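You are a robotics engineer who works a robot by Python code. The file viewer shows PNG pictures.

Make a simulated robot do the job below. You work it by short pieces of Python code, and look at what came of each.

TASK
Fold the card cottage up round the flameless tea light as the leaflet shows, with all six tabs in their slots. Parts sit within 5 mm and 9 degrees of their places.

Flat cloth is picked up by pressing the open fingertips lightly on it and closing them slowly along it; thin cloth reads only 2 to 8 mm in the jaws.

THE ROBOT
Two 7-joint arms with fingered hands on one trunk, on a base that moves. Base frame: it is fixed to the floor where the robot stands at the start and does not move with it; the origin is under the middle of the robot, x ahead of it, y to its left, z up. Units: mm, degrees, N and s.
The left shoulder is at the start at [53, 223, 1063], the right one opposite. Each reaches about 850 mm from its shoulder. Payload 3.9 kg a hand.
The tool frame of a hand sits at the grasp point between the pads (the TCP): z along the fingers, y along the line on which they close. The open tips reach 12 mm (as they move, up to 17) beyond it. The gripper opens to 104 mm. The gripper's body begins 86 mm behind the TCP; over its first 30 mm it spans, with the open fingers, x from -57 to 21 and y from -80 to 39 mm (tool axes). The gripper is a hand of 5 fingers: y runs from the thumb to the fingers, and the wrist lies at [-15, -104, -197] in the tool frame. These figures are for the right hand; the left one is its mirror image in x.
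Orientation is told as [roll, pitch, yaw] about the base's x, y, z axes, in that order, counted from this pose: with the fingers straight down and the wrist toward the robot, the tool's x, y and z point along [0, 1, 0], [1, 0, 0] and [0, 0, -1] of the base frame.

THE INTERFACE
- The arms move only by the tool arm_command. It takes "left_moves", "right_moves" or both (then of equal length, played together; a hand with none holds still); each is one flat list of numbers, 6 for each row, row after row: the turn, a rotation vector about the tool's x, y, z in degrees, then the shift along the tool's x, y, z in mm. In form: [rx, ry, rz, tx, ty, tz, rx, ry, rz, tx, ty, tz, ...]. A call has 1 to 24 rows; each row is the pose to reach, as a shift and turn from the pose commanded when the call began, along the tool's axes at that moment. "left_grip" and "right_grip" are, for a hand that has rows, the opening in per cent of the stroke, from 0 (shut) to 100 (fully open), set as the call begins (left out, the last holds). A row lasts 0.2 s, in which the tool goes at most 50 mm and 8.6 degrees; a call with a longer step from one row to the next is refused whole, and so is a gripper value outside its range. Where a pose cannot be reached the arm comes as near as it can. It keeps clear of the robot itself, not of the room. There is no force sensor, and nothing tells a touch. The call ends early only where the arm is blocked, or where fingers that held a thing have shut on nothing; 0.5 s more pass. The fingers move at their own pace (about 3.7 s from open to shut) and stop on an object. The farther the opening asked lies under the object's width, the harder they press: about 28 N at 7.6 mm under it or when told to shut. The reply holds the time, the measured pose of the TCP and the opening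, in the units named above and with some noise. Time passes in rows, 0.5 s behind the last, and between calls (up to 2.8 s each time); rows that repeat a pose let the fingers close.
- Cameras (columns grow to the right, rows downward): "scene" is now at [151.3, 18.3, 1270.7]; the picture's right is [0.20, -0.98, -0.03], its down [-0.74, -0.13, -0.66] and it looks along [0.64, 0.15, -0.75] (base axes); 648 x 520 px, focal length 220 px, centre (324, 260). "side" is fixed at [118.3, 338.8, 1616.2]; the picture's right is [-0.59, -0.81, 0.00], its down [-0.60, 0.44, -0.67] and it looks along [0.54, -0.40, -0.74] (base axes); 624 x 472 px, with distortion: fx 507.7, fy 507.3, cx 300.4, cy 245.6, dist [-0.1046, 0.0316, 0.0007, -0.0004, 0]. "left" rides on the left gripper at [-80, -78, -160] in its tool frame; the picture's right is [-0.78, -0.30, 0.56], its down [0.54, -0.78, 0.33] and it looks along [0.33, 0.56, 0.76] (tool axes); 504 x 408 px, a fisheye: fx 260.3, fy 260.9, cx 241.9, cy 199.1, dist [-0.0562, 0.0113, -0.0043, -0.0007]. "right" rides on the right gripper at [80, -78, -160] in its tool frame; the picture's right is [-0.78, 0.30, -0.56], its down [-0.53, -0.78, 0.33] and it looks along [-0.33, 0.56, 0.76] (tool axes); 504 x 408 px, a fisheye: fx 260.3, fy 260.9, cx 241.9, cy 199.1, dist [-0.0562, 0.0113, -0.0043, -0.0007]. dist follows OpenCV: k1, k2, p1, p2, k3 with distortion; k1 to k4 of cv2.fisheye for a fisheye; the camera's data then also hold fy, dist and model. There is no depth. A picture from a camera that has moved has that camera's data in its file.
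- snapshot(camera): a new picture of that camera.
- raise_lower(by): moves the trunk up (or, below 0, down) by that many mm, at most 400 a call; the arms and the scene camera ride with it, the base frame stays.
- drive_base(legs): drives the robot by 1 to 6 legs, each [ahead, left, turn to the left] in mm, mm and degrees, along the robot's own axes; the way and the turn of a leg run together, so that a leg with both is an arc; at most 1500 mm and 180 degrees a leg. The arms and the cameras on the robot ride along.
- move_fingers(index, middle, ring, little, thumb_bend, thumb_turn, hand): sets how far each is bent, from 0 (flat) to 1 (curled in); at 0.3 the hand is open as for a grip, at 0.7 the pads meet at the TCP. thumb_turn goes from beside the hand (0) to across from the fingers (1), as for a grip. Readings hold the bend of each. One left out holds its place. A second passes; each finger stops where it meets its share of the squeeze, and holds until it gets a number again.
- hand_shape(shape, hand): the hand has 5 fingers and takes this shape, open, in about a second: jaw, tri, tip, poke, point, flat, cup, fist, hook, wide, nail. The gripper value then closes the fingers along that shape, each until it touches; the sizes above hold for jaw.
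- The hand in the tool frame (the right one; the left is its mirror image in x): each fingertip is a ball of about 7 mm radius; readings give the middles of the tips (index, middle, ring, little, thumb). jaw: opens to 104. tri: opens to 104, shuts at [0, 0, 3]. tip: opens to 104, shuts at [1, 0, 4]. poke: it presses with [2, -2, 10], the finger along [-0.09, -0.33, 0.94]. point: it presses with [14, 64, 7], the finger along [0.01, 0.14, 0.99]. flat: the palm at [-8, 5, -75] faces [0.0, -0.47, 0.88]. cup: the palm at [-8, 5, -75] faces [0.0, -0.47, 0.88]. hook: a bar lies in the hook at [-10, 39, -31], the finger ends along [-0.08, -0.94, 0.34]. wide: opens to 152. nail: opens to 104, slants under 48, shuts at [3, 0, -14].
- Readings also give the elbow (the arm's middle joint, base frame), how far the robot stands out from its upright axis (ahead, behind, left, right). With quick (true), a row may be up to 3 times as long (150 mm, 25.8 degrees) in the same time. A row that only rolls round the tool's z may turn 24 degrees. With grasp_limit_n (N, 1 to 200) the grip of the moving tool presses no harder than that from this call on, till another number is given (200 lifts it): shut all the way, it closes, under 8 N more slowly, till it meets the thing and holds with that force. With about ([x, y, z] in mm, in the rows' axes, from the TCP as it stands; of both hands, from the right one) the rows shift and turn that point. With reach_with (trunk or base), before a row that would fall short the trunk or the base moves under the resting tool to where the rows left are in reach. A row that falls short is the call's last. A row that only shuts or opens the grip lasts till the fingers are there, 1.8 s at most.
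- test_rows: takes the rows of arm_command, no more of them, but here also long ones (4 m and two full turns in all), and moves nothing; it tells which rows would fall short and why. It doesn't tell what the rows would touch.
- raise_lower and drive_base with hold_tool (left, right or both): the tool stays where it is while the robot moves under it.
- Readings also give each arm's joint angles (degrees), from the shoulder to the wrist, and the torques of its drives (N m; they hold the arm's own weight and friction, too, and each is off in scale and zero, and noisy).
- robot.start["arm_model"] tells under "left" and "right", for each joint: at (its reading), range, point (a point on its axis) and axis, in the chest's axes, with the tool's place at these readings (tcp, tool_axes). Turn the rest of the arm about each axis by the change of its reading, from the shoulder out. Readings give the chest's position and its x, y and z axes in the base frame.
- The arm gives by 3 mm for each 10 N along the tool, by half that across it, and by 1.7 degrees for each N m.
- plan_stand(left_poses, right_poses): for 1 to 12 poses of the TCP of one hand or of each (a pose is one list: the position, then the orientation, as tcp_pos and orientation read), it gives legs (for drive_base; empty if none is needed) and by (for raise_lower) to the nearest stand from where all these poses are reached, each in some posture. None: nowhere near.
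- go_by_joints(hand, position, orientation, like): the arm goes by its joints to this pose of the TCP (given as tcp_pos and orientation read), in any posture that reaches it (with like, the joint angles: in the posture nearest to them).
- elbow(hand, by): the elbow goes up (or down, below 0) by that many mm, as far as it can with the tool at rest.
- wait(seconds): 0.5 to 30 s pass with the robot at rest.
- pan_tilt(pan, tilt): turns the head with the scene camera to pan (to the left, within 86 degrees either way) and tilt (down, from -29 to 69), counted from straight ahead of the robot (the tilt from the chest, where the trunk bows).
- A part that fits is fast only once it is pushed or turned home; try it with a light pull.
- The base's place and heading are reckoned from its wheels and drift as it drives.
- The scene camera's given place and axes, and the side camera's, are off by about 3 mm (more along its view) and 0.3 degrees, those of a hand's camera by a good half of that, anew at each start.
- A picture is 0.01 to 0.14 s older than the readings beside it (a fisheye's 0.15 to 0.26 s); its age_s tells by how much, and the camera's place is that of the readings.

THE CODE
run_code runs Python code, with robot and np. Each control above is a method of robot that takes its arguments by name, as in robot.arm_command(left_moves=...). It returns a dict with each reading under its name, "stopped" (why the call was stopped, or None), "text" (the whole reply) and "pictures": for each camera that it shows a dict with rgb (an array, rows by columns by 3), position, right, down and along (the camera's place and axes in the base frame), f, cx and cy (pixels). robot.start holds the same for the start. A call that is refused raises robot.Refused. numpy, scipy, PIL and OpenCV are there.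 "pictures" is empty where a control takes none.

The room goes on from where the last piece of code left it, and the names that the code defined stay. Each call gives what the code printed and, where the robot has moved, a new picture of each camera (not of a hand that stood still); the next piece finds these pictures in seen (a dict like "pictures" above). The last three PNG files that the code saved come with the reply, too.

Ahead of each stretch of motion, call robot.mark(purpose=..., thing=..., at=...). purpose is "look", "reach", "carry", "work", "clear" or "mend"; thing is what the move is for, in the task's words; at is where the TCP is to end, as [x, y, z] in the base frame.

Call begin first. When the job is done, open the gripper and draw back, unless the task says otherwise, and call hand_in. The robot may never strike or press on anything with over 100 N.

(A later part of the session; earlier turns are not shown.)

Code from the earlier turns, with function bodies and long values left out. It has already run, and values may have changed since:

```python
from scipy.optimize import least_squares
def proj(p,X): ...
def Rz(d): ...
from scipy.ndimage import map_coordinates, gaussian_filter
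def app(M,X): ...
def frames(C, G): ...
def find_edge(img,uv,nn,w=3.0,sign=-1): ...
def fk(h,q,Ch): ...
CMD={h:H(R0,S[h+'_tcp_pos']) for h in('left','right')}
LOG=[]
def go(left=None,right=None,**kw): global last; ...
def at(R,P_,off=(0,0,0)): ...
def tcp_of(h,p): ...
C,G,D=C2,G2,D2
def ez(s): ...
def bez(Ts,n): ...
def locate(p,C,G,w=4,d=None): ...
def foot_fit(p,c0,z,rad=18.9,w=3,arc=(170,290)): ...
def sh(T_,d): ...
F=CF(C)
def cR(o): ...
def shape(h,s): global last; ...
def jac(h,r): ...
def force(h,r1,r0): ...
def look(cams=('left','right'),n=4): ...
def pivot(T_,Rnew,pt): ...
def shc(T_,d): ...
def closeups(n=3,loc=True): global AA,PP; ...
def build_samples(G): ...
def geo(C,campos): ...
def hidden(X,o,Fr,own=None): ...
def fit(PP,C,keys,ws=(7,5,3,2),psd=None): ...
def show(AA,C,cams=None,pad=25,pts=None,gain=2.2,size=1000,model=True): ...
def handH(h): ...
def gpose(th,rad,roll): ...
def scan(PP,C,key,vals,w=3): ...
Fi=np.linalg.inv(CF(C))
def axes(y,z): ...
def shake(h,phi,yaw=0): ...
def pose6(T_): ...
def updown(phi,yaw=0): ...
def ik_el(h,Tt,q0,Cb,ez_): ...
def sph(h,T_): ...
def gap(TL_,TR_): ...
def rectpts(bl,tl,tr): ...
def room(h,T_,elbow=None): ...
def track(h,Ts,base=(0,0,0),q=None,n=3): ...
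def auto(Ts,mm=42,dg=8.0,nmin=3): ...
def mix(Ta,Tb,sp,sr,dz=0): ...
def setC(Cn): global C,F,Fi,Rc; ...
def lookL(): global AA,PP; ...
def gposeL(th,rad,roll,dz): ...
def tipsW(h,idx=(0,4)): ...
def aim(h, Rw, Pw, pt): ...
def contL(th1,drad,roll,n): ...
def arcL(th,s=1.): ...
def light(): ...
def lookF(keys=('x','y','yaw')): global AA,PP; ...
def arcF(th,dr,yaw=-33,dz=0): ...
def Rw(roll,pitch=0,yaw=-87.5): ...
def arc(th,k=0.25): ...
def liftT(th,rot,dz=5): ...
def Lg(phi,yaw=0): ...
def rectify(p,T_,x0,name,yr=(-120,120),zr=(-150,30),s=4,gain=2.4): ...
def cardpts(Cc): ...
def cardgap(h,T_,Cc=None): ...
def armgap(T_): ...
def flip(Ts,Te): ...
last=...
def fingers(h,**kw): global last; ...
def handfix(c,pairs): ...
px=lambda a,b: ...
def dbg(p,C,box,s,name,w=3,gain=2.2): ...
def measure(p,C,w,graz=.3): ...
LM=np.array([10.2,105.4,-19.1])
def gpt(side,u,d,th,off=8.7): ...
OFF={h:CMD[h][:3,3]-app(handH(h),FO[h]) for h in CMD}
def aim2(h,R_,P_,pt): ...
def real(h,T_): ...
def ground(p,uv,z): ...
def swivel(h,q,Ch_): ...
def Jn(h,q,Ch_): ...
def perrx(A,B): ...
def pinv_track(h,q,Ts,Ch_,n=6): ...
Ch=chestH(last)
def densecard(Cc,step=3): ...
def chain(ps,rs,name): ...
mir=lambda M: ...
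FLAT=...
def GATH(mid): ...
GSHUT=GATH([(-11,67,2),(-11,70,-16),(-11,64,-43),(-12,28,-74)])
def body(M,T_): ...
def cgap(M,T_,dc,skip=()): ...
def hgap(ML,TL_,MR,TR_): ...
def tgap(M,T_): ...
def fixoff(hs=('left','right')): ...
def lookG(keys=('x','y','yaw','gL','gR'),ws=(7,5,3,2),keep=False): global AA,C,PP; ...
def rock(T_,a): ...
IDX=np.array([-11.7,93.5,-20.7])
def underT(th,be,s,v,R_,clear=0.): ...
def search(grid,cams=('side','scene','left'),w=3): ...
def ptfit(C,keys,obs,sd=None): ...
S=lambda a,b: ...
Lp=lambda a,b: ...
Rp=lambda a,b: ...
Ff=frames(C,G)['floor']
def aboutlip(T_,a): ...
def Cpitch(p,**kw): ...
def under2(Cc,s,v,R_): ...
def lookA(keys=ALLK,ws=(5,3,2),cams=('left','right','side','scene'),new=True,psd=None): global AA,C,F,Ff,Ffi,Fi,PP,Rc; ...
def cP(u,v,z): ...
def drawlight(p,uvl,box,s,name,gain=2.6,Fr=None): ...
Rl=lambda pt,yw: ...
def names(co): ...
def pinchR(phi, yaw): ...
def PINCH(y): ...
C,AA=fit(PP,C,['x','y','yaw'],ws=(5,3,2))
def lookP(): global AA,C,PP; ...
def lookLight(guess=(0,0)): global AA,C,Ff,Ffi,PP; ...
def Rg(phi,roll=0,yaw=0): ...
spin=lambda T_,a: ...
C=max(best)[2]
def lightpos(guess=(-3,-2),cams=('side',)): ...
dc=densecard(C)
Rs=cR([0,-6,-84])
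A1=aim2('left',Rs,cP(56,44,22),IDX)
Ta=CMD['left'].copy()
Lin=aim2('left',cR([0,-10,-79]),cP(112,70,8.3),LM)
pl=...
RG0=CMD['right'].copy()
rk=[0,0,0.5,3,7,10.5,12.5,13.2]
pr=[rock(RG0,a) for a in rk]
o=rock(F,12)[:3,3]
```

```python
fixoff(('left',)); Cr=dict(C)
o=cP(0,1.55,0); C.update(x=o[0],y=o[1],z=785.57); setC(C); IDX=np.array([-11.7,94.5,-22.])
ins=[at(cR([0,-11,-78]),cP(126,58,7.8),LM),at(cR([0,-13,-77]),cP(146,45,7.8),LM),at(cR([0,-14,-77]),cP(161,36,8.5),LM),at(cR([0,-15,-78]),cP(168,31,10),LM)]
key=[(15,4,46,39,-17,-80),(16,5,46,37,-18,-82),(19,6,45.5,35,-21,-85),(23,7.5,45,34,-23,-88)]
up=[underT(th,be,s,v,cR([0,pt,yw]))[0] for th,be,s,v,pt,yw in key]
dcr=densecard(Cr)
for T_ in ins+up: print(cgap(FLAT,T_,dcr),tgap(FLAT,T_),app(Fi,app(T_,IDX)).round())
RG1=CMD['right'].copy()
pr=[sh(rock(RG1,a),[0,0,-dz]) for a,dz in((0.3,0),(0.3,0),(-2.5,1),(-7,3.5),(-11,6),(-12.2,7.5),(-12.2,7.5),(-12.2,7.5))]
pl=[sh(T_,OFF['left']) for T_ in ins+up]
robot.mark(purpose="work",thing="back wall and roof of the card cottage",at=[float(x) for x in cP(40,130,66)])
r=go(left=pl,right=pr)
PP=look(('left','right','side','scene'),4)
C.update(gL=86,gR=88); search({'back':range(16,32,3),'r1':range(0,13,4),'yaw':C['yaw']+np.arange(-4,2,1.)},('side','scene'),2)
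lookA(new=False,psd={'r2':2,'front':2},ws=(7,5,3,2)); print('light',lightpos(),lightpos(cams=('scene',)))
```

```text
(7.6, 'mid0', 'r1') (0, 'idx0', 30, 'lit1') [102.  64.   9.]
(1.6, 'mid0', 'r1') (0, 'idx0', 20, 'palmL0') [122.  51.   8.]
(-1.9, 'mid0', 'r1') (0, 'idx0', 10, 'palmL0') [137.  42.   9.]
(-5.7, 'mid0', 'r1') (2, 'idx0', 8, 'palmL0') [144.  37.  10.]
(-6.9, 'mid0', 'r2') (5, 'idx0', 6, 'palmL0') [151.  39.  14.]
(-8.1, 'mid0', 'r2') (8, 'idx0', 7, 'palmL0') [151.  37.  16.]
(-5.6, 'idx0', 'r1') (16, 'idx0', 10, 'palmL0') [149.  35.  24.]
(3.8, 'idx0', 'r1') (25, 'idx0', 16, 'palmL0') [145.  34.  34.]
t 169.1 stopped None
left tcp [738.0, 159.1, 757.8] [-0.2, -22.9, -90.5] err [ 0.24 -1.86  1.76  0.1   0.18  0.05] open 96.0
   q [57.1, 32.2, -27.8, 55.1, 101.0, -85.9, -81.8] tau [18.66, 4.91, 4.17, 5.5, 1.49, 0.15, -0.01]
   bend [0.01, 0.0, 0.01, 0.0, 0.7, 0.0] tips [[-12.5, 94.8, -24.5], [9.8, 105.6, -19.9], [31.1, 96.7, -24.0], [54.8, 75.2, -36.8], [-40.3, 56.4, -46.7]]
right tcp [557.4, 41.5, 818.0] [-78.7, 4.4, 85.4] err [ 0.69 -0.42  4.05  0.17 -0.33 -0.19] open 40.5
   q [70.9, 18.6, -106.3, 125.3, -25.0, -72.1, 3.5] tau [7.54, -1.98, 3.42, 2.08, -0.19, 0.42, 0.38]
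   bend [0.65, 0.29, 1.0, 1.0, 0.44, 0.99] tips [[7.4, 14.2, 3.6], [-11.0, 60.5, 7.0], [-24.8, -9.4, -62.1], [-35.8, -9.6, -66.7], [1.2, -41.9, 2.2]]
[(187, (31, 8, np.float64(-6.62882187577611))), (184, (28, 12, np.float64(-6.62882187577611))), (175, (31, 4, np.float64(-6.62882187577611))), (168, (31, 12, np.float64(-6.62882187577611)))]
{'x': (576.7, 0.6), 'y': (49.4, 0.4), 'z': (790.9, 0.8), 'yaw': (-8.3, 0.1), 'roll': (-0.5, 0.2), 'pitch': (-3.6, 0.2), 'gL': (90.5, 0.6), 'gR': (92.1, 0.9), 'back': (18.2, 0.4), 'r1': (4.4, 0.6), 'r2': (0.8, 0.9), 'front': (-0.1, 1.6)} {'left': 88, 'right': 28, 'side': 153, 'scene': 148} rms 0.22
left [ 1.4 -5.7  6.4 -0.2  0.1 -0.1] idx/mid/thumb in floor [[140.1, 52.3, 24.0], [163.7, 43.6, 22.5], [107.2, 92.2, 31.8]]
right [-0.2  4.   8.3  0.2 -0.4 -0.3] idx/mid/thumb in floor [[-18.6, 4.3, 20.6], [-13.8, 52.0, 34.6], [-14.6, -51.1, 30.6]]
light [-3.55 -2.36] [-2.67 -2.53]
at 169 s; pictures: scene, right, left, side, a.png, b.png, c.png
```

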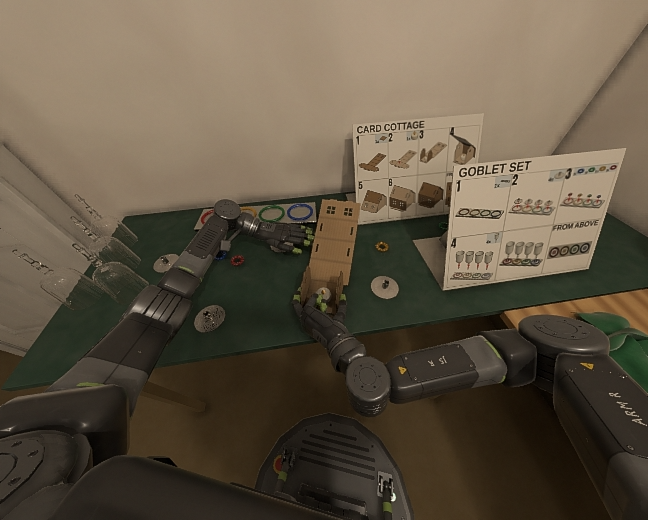

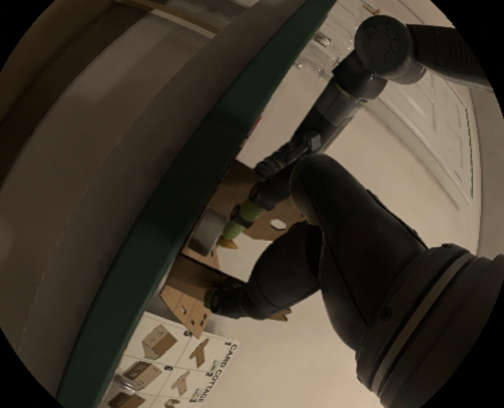

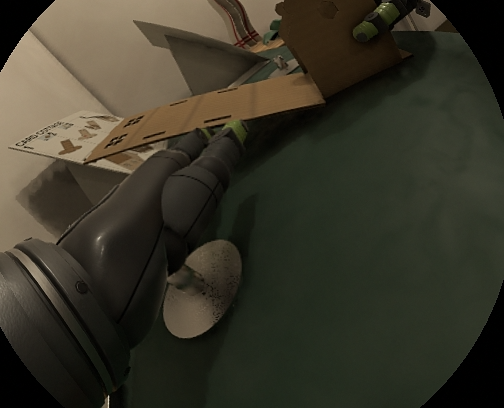

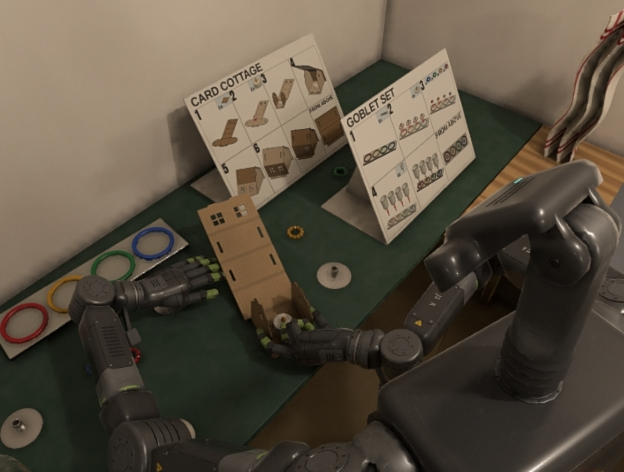

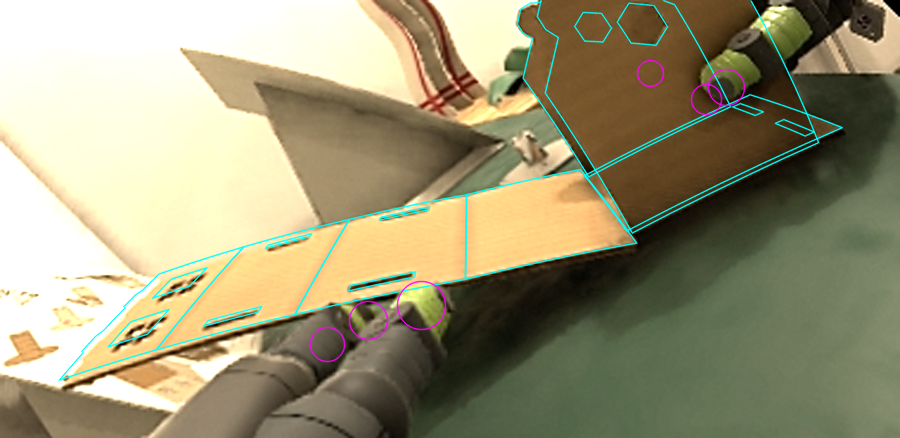

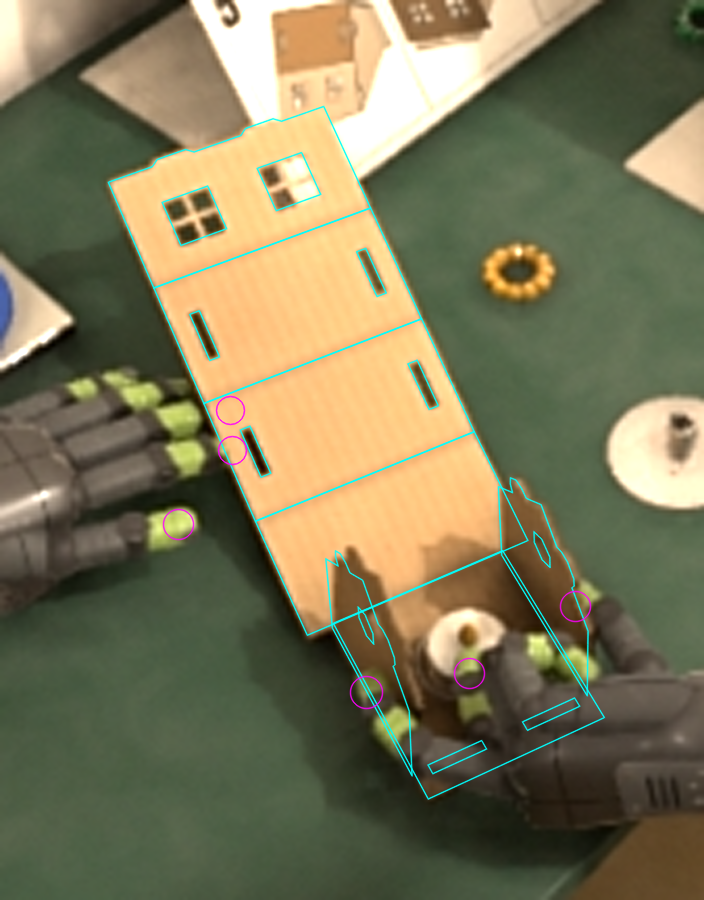

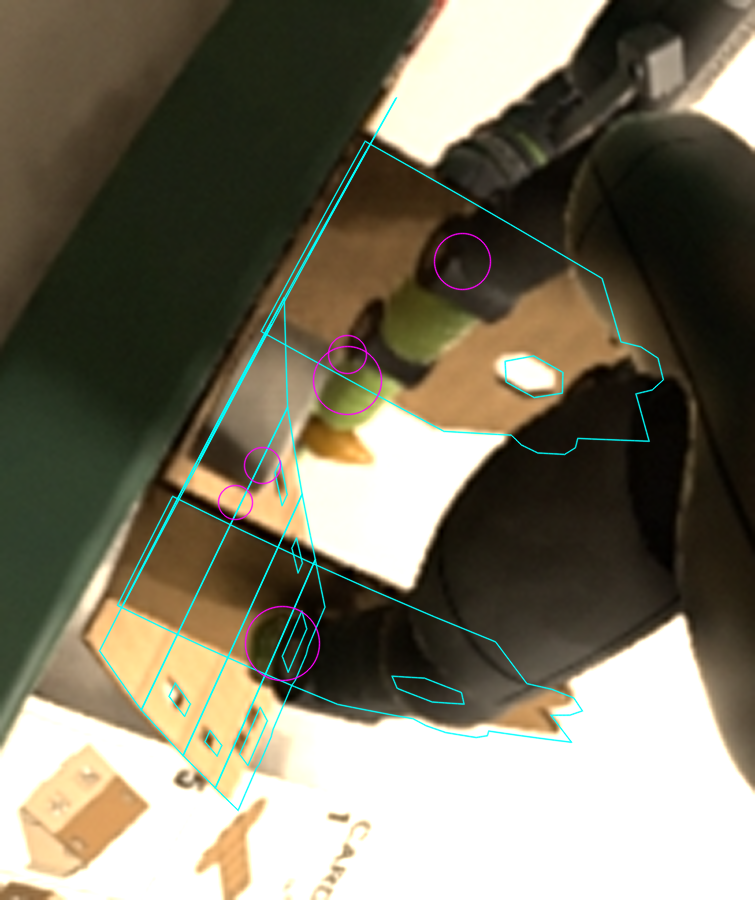

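```python
frames0=frames
def frames(C,G):
    if C.get('onlip'):   # the front lip rests on the table
        C=dict(C,z=785.57+56.5*np.sin(np.radians(max(0,-C['pitch'])))+44*np.sin(np.radians(max(0,C['pitch'])))+44*abs(np.sin(np.radians(C['roll']))))
    return frames0(C,G)
C.update(onlip=1,roll=0); C['x']+=1.5; C['y']-=1
KEYS=('x','y','yaw','pitch','gL','gR','back','r1','r2','front')
lookA(KEYS,new=False,psd={'r2':1,'front':1}); print('light',lightpos(),lightpos(cams=('scene',)))
def Lrel(k='r1'): print('L tips in',k,app(np.linalg.inv(frames(C,G)[k]),tipsW('left',(0,1,2,4))).round(1).tolist())
Lrel(); print(force('right',last,LOG[-3][0]))
```

```text
{'x': (578.3, 0.5), 'y': (48.9, 0.3), 'yaw': (-8.2, 0.1), 'pitch': (-4.0, 0.2), 'gL': (91.9, 0.4), 'gR': (91.1, 0.9), 'back': (18.4, 0.4), 'r1': (3.5, 0.5), 'r2': (0.0, 0.4), 'front': (0.4, 0.8)} {'left': 102, 'right': 45, 'side': 154, 'scene': 151} rms 0.22
left [ 2.9 -6.9  6.2 -0.1 -0.2 -0.1] idx/mid/thumb in floor [[140.1, 51.4, 23.6], [163.7, 42.7, 22.1], [107.3, 91.5, 31.2]]
right [ 1.   2.8  9.6  0.2 -0.4 -0.4] idx/mid/thumb in floor [[-18.5, 3.8, 23.5], [-13.5, 51.6, 37.0], [-14.7, -51.6, 33.8]]
light [-4.34 -2.29] [-4.14 -2.19]
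L tips in r1 [[38.1, 51.4, -10.2], [59.4, 42.7, -20.4], [77.4, 55.1, -28.8], [10.4, 91.5, 9.0]]
[ 0.69 -0.88  4.37]
at 169 s; pictures: a.png, b.png, c.png
```

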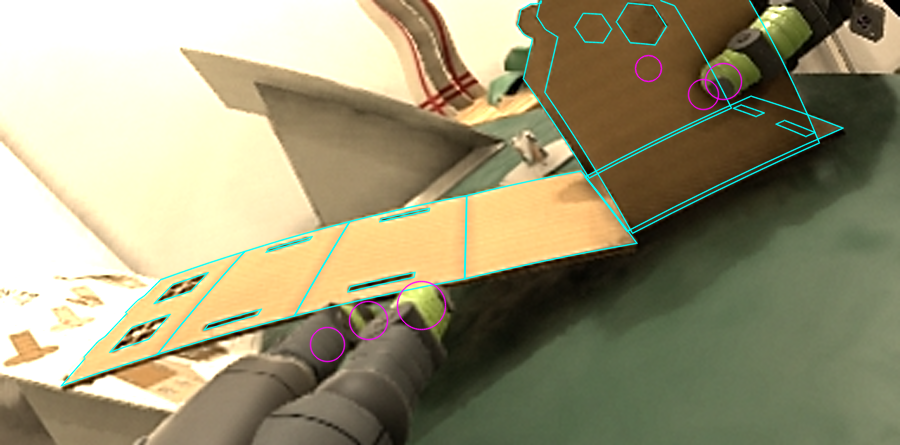

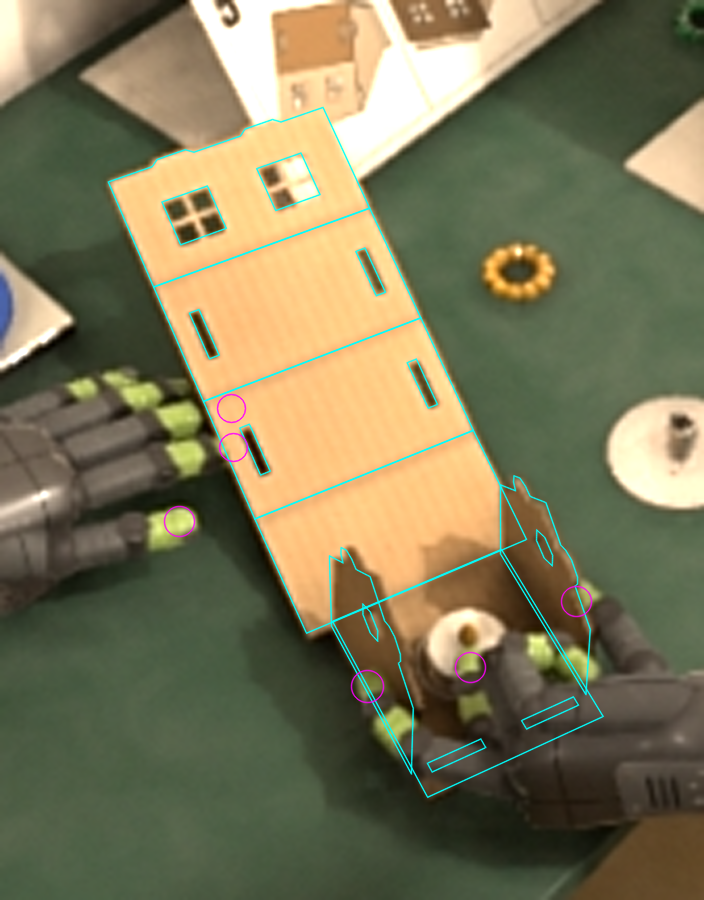

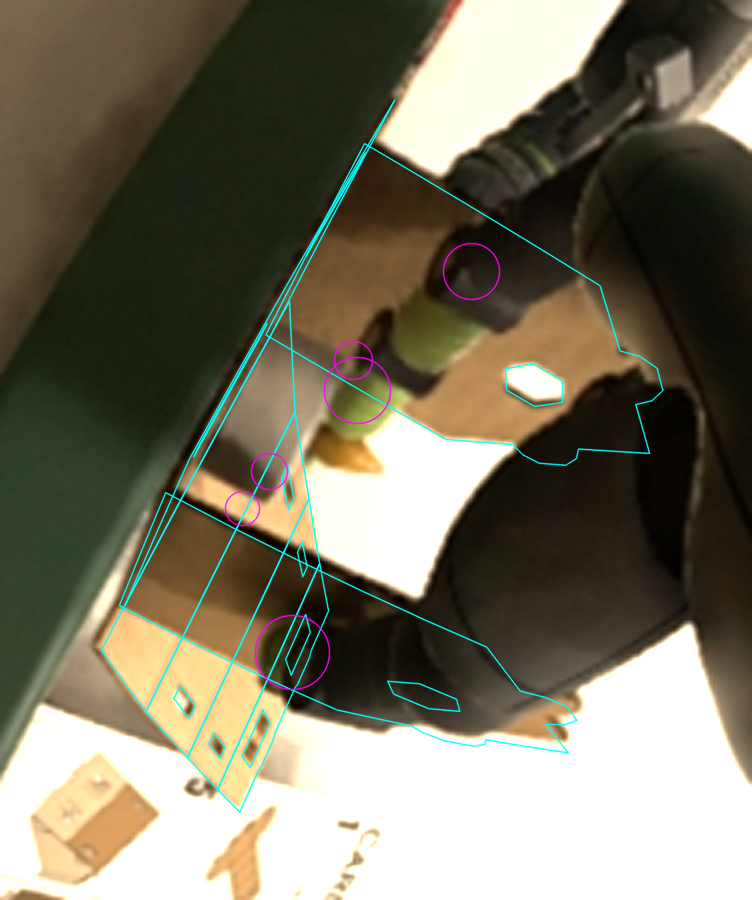

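```python
fixoff(('left',)); IDX=np.array([-12.3,94.8,-24.]); Cm=dict(C); C.update(pitch=0,x=C['x']+.2); setC(C)
key=[(27,5,38,50,-24,-83),(31,5.5,37,48,-26,-86),(37,6.5,36,45.5,-27,-89),(44,8,35,43,-27,-91),(51,9,34,41,-26,-92),(57,9.7,33.2,39.5,-25,-93),(61,10.2,32.7,39,-24,-93)]
up=[underT(th,be,s,v,cR([0,pt,yw])) for th,be,s,v,pt,yw in key]
for u_ in up: print(u_[1:],app(Fi,app(u_[0],IDX)).round(1),tgap(FLAT,u_[0]))
print(app(Fi,tipsW('left',(0,))))
pl=[sh(u_[0],OFF['left']) for u_ in up]
for q in pinv_track('left',last['left_joint angles'],pl,Ch,2)[::-3]: print(q.round(),fk('left',q,Ch)[1][3].round())
RG1=CMD['right'].copy(); pr=[sh(RG1,[0,0,-dz]) for dz in(3.5,5,5.8)]
r=go(left=pl,right=pr)
PP=look(('left','right','side','scene'),4)
search({'back':range(50,66,3),'r1':range(4,20,4),'yaw':C['yaw']+np.arange(-4,3,1.5)},('side','scene'),2)
lookA(KEYS,new=False,psd={'r2':1,'front':1},ws=(7,5,3,2)); Lrel(); print('light',lightpos(),lightpos(cams=('scene',)))
```

```text
((-0.0, 'idx0', 'r1'), 8.0, (26.6, 'thumb0', 'r1')) [133.9  50.   35.3] (30, 'idx0', 19, 'palmL0')
((-0.0, 'idx0', 'r1'), 7.7, (26.3, 'thumb0', 'r1')) [129.8  48.   41.4] (37, 'idx0', 20, 'palmL0')
((0.0, 'idx0', 'r1'), 8.3, (25.5, 'thumb0', 'r1')) [123.7  45.5  49.6] (44, 'thumb1', 26, 'palmL0')
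((0.0, 'idx0', 'r1'), 8.2, (24.7, 'thumb0', 'r1')) [115.2  43.   58.9] (54, 'thumb1', 35, 'palmL0')
((-0.0, 'idx0', 'r1'), 7.9, (24.2, 'thumb0', 'r1')) [105.6  41.   66.8] (62, 'idx0', 45, 'palmL0')
((-0.0, 'idx0', 'r1'), 7.5, (23.7, 'thumb0', 'r1')) [96.7 39.5 72.6] (68, 'idx0', 54, 'palmL0')
((-0.0, 'idx0', 'r1'), 7.4, (23.7, 'thumb0', 'r1')) [90.6 39.  75.8] (71, 'idx0', 60, 'palmL0')
[[137.92  51.41  31.98]]
[ 59.  33. -28.  61. 104. -95. -81.] [454. 367. 897.]
[ 61.  30. -28.  49. 104. -94. -87.] [466. 349. 900.]
[ 57.  32. -27.  55. 102. -86. -83.] [451. 362. 888.]
t 170.9 stopped None
left tcp [700.9, 150.6, 802.5] [-0.1, -24.1, -101.0] err [-1.47 -0.42  3.45 -0.08  0.11  0.13] open 0.1
   q [58.2, 33.2, -27.4, 61.7, 104.3, -94.7, -79.8] tau [17.87, 4.46, 4.22, 4.54, 1.38, 0.0, -0.06]
   bend [0.0, 0.0, 0.01, 0.0, 0.7, 0.0] tips [[-11.8, 96.5, -23.8], [9.8, 105.6, -19.9], [31.1, 96.7, -24.0], [54.8, 75.2, -36.8], [-40.3, 56.4, -46.7]]
right tcp [558.2, 42.8, 813.8] [-79.0, 4.2, 85.1] err [ 1.49  0.88  5.65  0.34 -0.65 -0.47] open 43.4
   q [70.2, 18.6, -106.6, 124.5, -26.1, -71.7, 3.9] tau [5.86, -1.29, 2.09, 1.81, 0.46, 0.59, 0.56]
   bend [0.63, 0.26, 1.0, 1.0, 0.44, 0.99] tips [[3.9, 15.7, 3.5], [-12.7, 65.8, 0.5], [-24.8, -9.4, -62.1], [-35.8, -9.6, -66.7], [1.0, -42.3, 2.9]]
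[(297, (59, 12, np.float64(-9.16803795803788))), (294, (65, 4, np.float64(-9.16803795803788))), (294, (62, 8, np.float64(-9.16803795803788))), (290, (59, 12, np.float64(-10.66803795803788)))]
{'x': (575.7, 0.5), 'y': (48.8, 0.3), 'yaw': (-9.3, 0.1), 'pitch': (0.4, 0.2), 'gL': (82.8, 0.3), 'gR': (92.6, 0.7), 'back': (65.1, 0.7), 'r1': (4.2, 1.1), 'r2': (-0.3, 0.8), 'front': (-0.1, 0.8)} {'left': 78, 'right': 117, 'side': 148, 'scene': 196} rms 0.23
left [ 0.9 -6.   4.6 -0.3  0.3 -0.1] idx/mid/thumb in floor [[91.1, 41.5, 80.9], [112.3, 30.9, 81.1], [64.1, 88.4, 85.1]]
right [ 0.2  3.3 10.7  0.4 -0.7 -0.5] idx/mid/thumb in floor [[-18.1, 6.0, 24.3], [-21.9, 57.1, 37.4], [-13.8, -51.4, 31.5]]
L tips in r1 [[32.5, 41.5, -11.0], [40.3, 30.9, -30.7], [48.1, 39.9, -50.9], [26.8, 88.4, 15.7]]
light [-3.02 -0.69] [-2.01 -0.58]
at 171 s; pictures: scene, right, left, side, a.png, b.png, c.png
```

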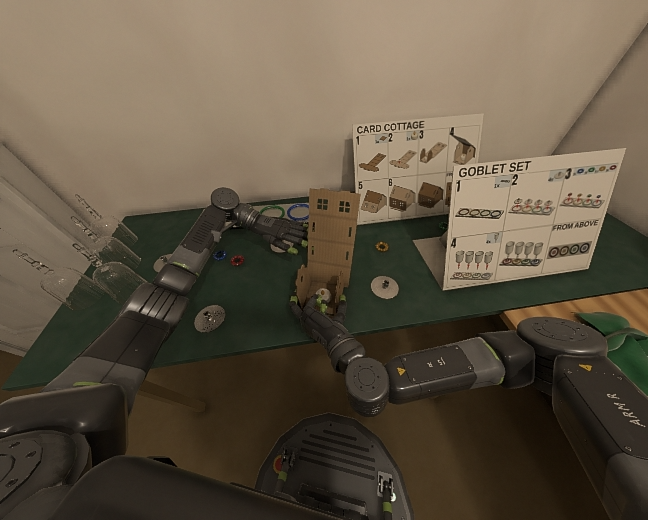

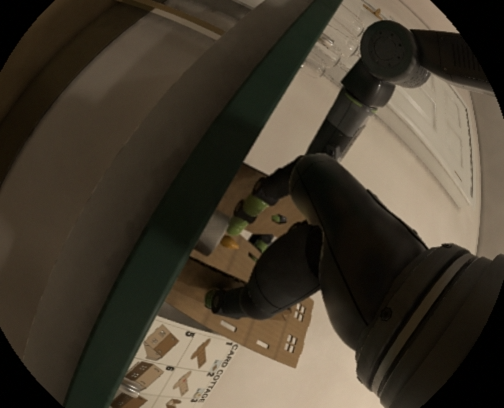

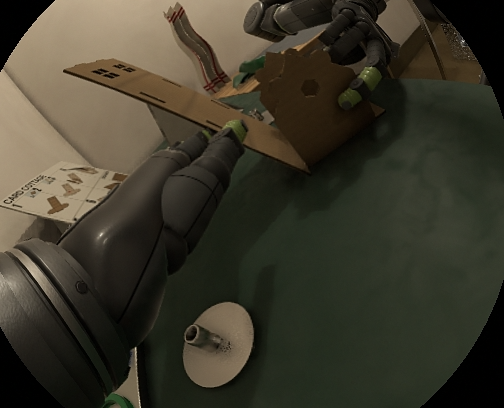

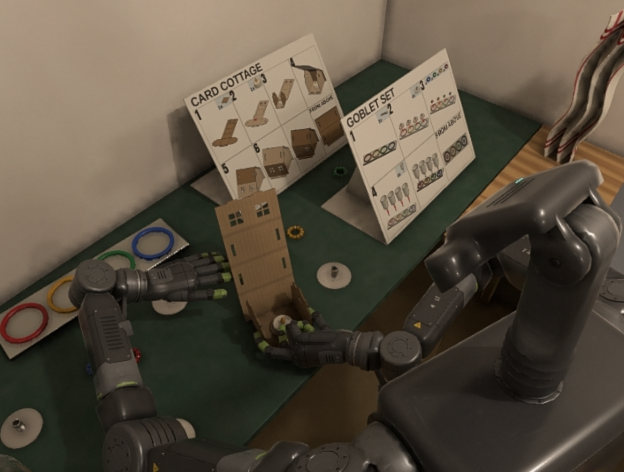

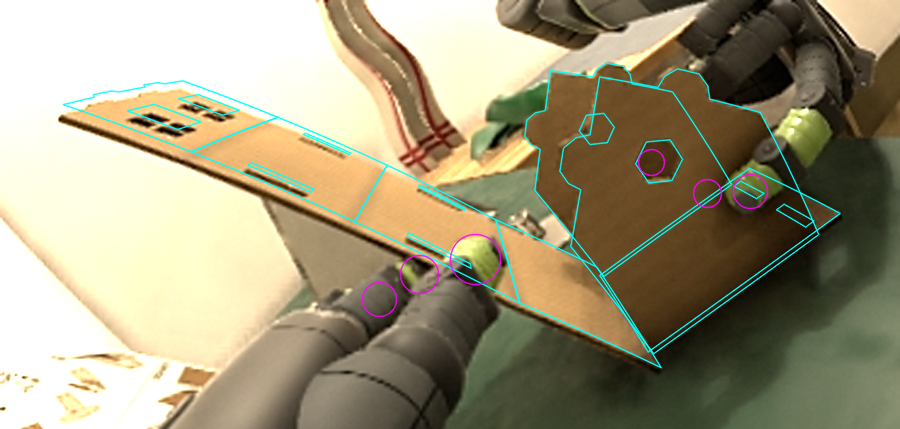

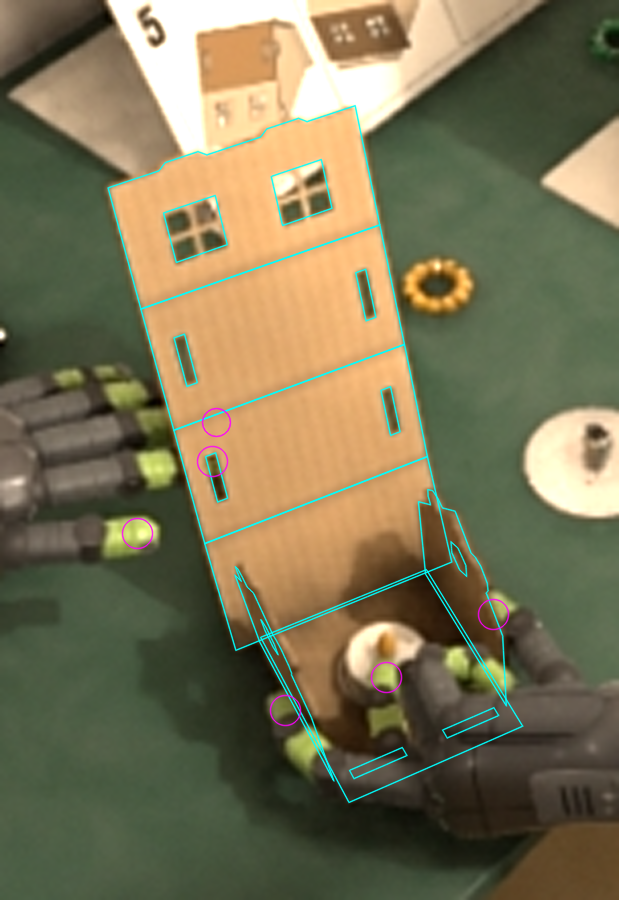

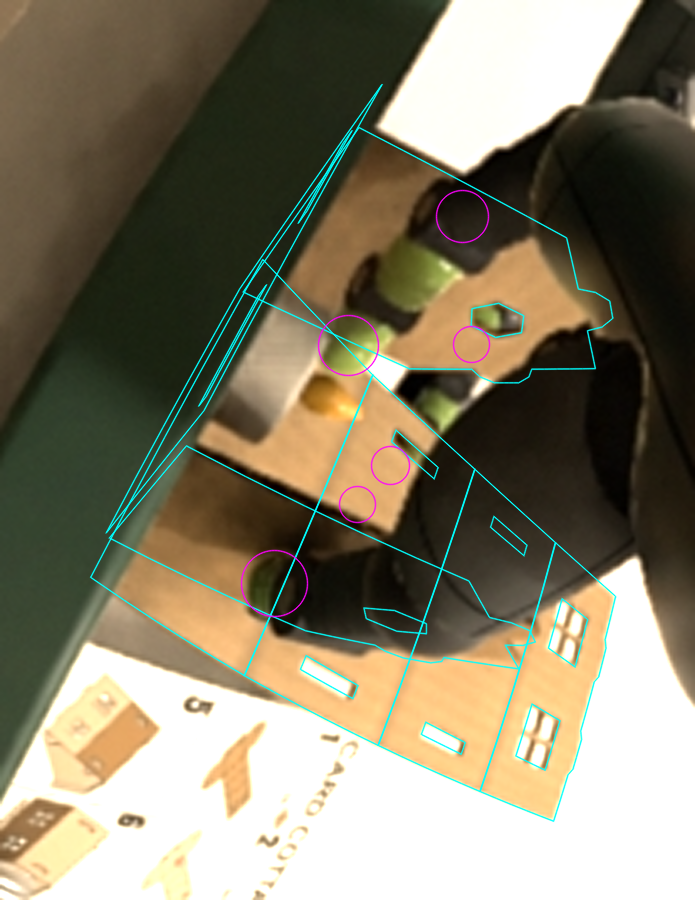

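```python
fixoff(('left',)); C.update(pitch=0); setC(C)
fingers('left',thumb_turn=0.75)
fingers('right',middle=0.298)
FLAT2=[m for m in FLAT if 'thumb' not in m[2]]
key=[(67,4.5,33,39,-22,-93),(72,4.5,33.5,36,-19,-94),(77,4.5,34,32.5,-16,-95),(82,5,34.5,29,-13,-96),(85.5,5,35,26.5,-11,-96),(87,5,35,25.5,-10,-96)]
up=[underT(th,be,s,v,cR([0,pt,yw])) for th,be,s,v,pt,yw in key]
for u_ in up: print(u_[1:],app(Fi,app(u_[0],IDX)).round(1))
pl=[sh(u_[0],OFF['left']) for u_ in up]
q=pinv_track('left',last['left_joint angles'],pl,Ch,2)[-1]; print(q.round())
r=go(left=pl+pl[-1:])
PP=look(('left','right','side','scene'),6)
C.update(gL=88,gR=91); search({'back':range(80,92,2),'r1':range(2,12,3),'yaw':C['yaw']+np.arange(-3,3,1.5)},('side','scene','right'),2)
lookA(KEYS,new=False,psd={'r2':1,'front':1,'pitch':.5},ws=(7,5,3,2)); Lrel(); print('light',lightpos(),lightpos(cams=('scene',)))
```

```text
t 171.8 stopped None
left tcp [701.1, 150.6, 802.4] [-0.2, -24.4, -100.9] err [-1.27 -0.42  3.35 -0.36  0.26  0.19] open 38.7
   q [58.2, 33.2, -27.4, 61.6, 104.3, -94.8, -79.8] tau [17.8, 4.32, 4.14, 4.76, 1.32, -0.04, -0.09]
   bend [0.0, 0.0, 0.01, 0.0, 0.32, 0.01] tips [[-11.8, 96.5, -23.8], [9.8, 105.6, -19.9], [31.1, 96.7, -24.0], [54.8, 75.2, -36.8], [-40.1, 56.1, -46.7]]
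t 172.8 stopped None
right tcp [557.4, 44.9, 813.5] [-79.0, 4.2, 85.5] err [ 0.69  2.98  5.35  0.35 -0.65 -0.07] open 35.5
   q [70.3, 18.6, -106.5, 124.5, -26.2, -71.3, 4.0] tau [5.59, 0.81, 1.69, 1.35, 0.87, -0.16, 0.55]
   bend [0.7, 0.32, 1.0, 1.0, 0.45, 0.99] tips [[6.9, 8.8, 2.3], [-10.7, 56.9, 4.5], [-24.8, -9.4, -62.1], [-35.8, -9.6, -66.7], [1.1, -40.6, 2.5]]
((-0.0, 'idx0', 'r1'), 7.6, (23.7, 'thumb0', 'r1')) [85.1 39.  78.8]
((0.0, 'idx0', 'r1'), 7.4, (21.3, 'thumb0', 'r1')) [77.6 36.  82.6]
((-0.0, 'idx0', 'r1'), 7.4, (18.1, 'thumb0', 'r1')) [69.8 32.5 85.7]
((0.0, 'idx0', 'r1'), 7.7, (14.2, 'thumb0', 'r1')) [61.8 29.  88.2]
((-0.0, 'idx0', 'r1'), 7.9, (11.4, 'thumb0', 'r1')) [56.3 26.5 89.6]
((0.0, 'idx0', 'r1'), 8.0, (10.2, 'thumb0', 'r1')) [53.9 25.5 89.9]
[ 61.  37. -32.  77.  98. -98. -68.]
t 174.2 stopped None
left tcp [670.1, 148.9, 837.9] [0.1, -10.3, -105.0] err [-1.24 -0.91  2.72 -0.32 -0.02  0.32] open 38.7
   q [61.8, 37.9, -33.1, 78.4, 99.7, -96.7, -67.3] tau [17.43, 3.92, 5.16, 3.73, 1.23, 0.15, -0.08]
   bend [0.0, 0.0, 0.01, 0.0, 0.32, 0.01] tips [[-12.5, 94.9, -22.3], [9.8, 105.6, -19.9], [31.1, 96.7, -24.0], [54.8, 75.2, -36.8], [-40.1, 56.1, -46.7]]
right tcp [557.4, 44.4, 813.4] [-78.9, 4.2, 85.4] err [ 0.69  2.48  5.25  0.35 -0.55 -0.18] open 35.2
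   q [70.4, 18.6, -106.4, 124.7, -25.9, -71.5, 3.7] tau [5.32, 0.29, 1.64, 1.27, 0.75, -0.06, 0.59]
   bend [0.7, 0.32, 1.0, 1.0, 0.45, 0.99] tips [[7.0, 7.5, 3.2], [-10.7, 56.9, 4.5], [-24.8, -9.4, -62.1], [-35.8, -9.6, -66.7], [-0.7, -40.5, 2.5]]
[(357, (86, 5, np.float64(-12.300425256475627))), (356, (84, 8, np.float64(-12.300425256475627))), (352, (82, 11, np.float64(-12.300425256475627))), (348, (84, 8, np.float64(-10.800425256475627)))]
{'x': (577.0, 0.6), 'y': (47.7, 0.3), 'yaw': (-9.3, 0.1), 'pitch': (-0.1, 0.2), 'gL': (94.8, 0.5), 'gR': (98.0, 0.6), 'back': (88.1, 0.8), 'r1': (3.1, 1.2), 'r2': (-0.4, 0.7), 'front': (-0.7, 0.8)} {'left': 82, 'right': 96, 'side': 148, 'scene': 147} rms 0.27
left [ 1.  -5.6  4.  -0.4  0.   0.2] idx/mid/thumb in floor [[52.9, 26.7, 94.1], [74.0, 13.6, 93.7], [29.8, 71.8, 111.1]]
right [ 0.   4.2 11.3  0.4 -0.8 -0.3] idx/mid/thumb in floor [[-19.9, -0.7, 22.9], [-19.3, 50.0, 36.4], [-15.3, -47.8, 34.1]]
L tips in r1 [[34.0, 26.7, -7.7], [33.1, 13.6, -28.8], [35.0, 20.9, -51.0], [51.5, 71.8, 15.1]]
light [-4.53 -5.82] [-3.21 -6.07]
at 174 s; pictures: scene, right, left, side, a.png, b.png, c.png
```

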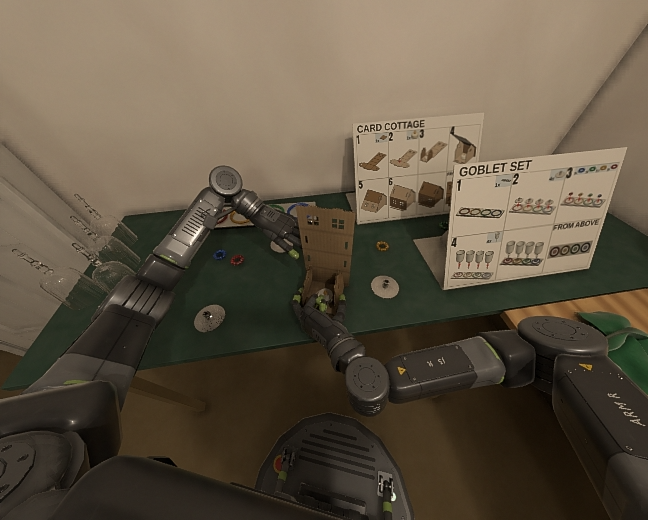

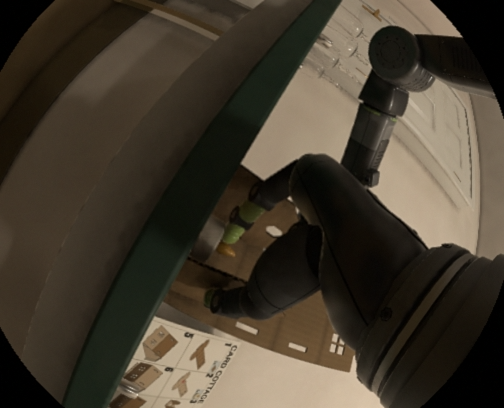

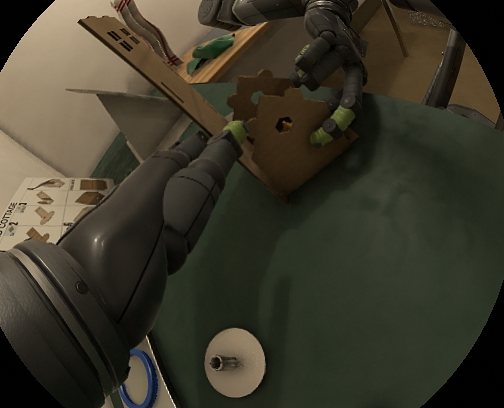

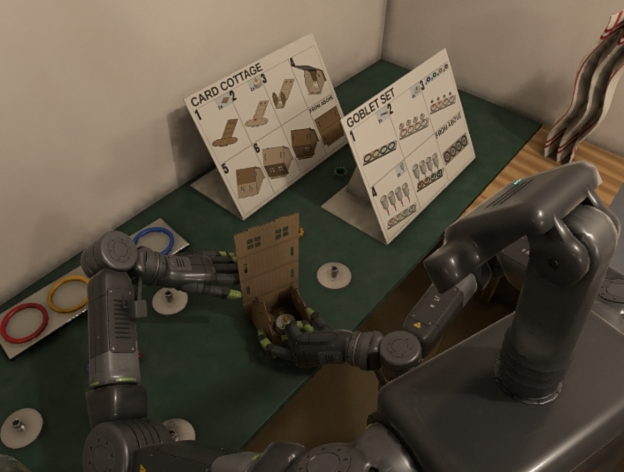

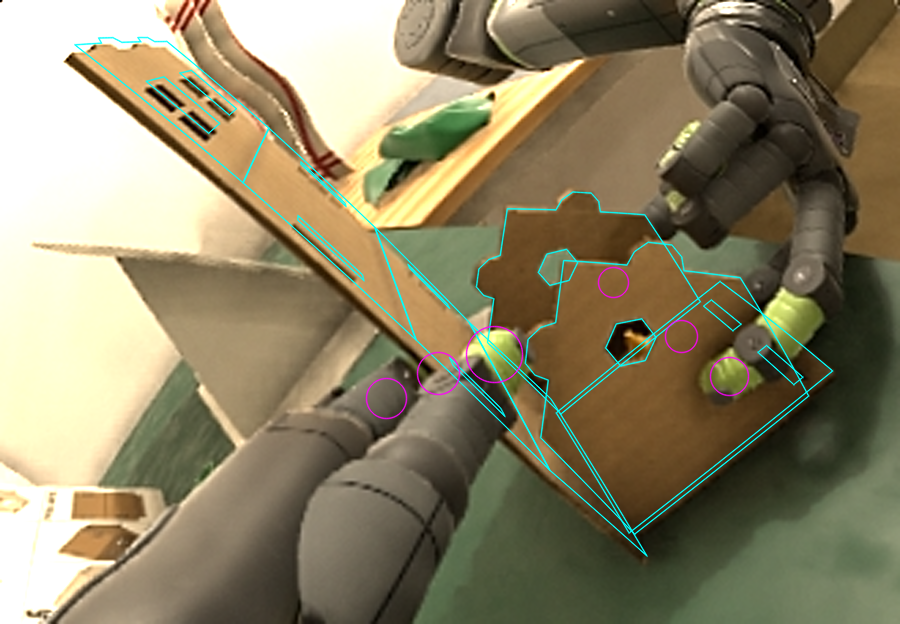

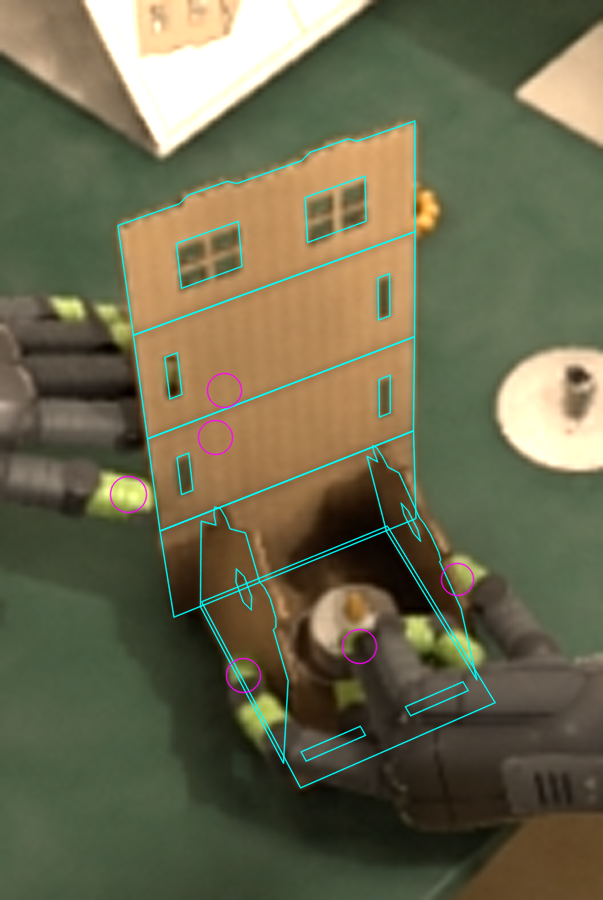

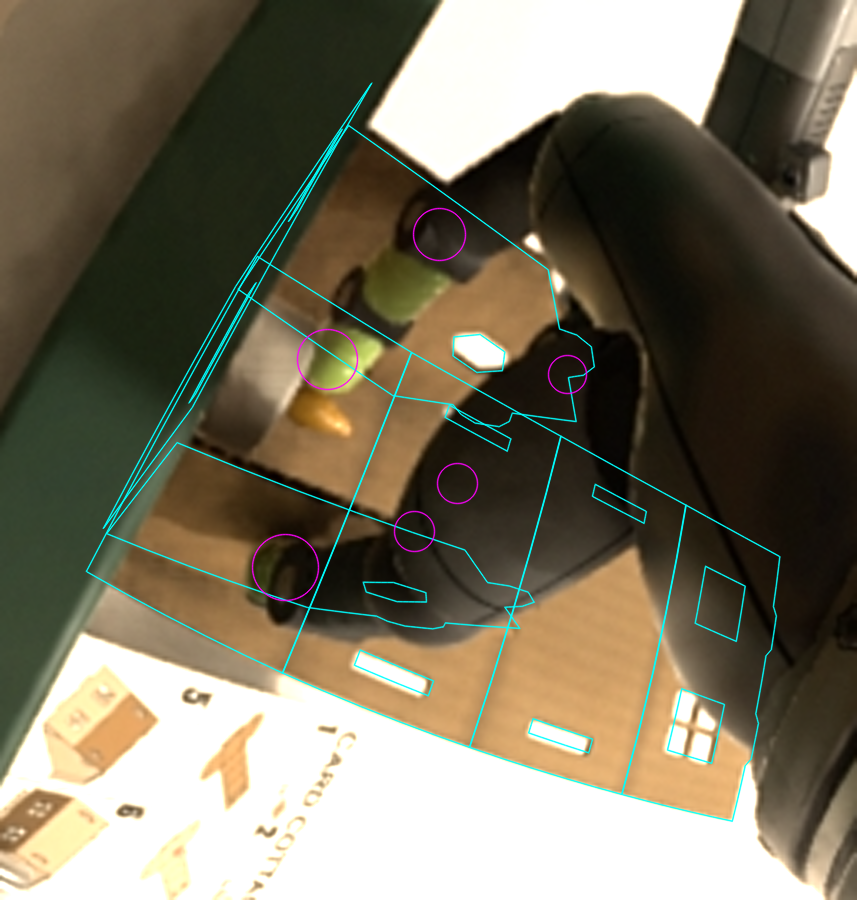

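```python
fingers('right',middle=0.287,thumb_bend=0.427,index=0.635)
C.update(gL=91,gR=92)
PP=look(('left','right','side','scene'),6)
search({'gL':range(84,98,2),'gR':range(84,100,2)},('side','left'),2)
lookA(KEYS,new=False,psd={'r2':1,'front':1,'pitch':.3},ws=(5,3,2)); Lrel(); print('light',lightpos(),lightpos(cams=('scene',)))
```

```text
t 175.5 stopped None
right tcp [557.9, 42.7, 812.9] [-78.7, 4.3, 85.3] err [ 1.19  0.78  4.75  0.27 -0.34 -0.29] open 45.0
   q [70.4, 18.6, -106.5, 124.7, -25.9, -71.6, 3.8] tau [5.65, -0.86, 2.32, 1.5, 0.37, 0.17, 0.5]
   bend [0.69, 0.26, 1.0, 1.0, 0.42, 0.99] tips [[6.0, 14.1, 1.1], [-9.5, 64.5, 4.6], [-24.8, -9.4, -62.1], [-35.8, -9.6, -66.7], [0.0, -47.1, 2.3]]
[(231, (86, 86)), (229, (86, 84)), (227, (88, 86)), (227, (86, 88))]
{'x': (576.7, 0.5), 'y': (48.3, 0.3), 'yaw': (-9.6, 0.1), 'pitch': (-0.4, 0.2), 'gL': (85.7, 0.2), 'gR': (87.9, 0.3), 'back': (87.0, 0.6), 'r1': (4.2, 1.1), 'r2': (-0.3, 0.7), 'front': (-0.8, 0.7)} {'left': 79, 'right': 88, 'side': 154, 'scene': 175} rms 0.28
left [-0.3 -5.9  5.2 -0.5  0.1  0.1] idx/mid/thumb in floor [[53.3, 25.6, 95.8], [73.5, 12.9, 94.5], [29.2, 71.1, 112.1]]
right [-0.6  3.5 10.2  0.4 -0.5 -0.3] idx/mid/thumb in floor [[-22.3, 4.4, 22.5], [-20.2, 56.1, 33.3], [-14.8, -55.8, 32.5]]
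L tips in r1 [[35.7, 25.6, -6.9], [34.0, 12.9, -27.1], [35.7, 20.3, -49.3], [52.5, 71.1, 16.8]]
light [-5.62 -4.55] [-3.42 -5.12]
at 176 s; pictures: scene, right, side, a.png, b.png, c.png
```

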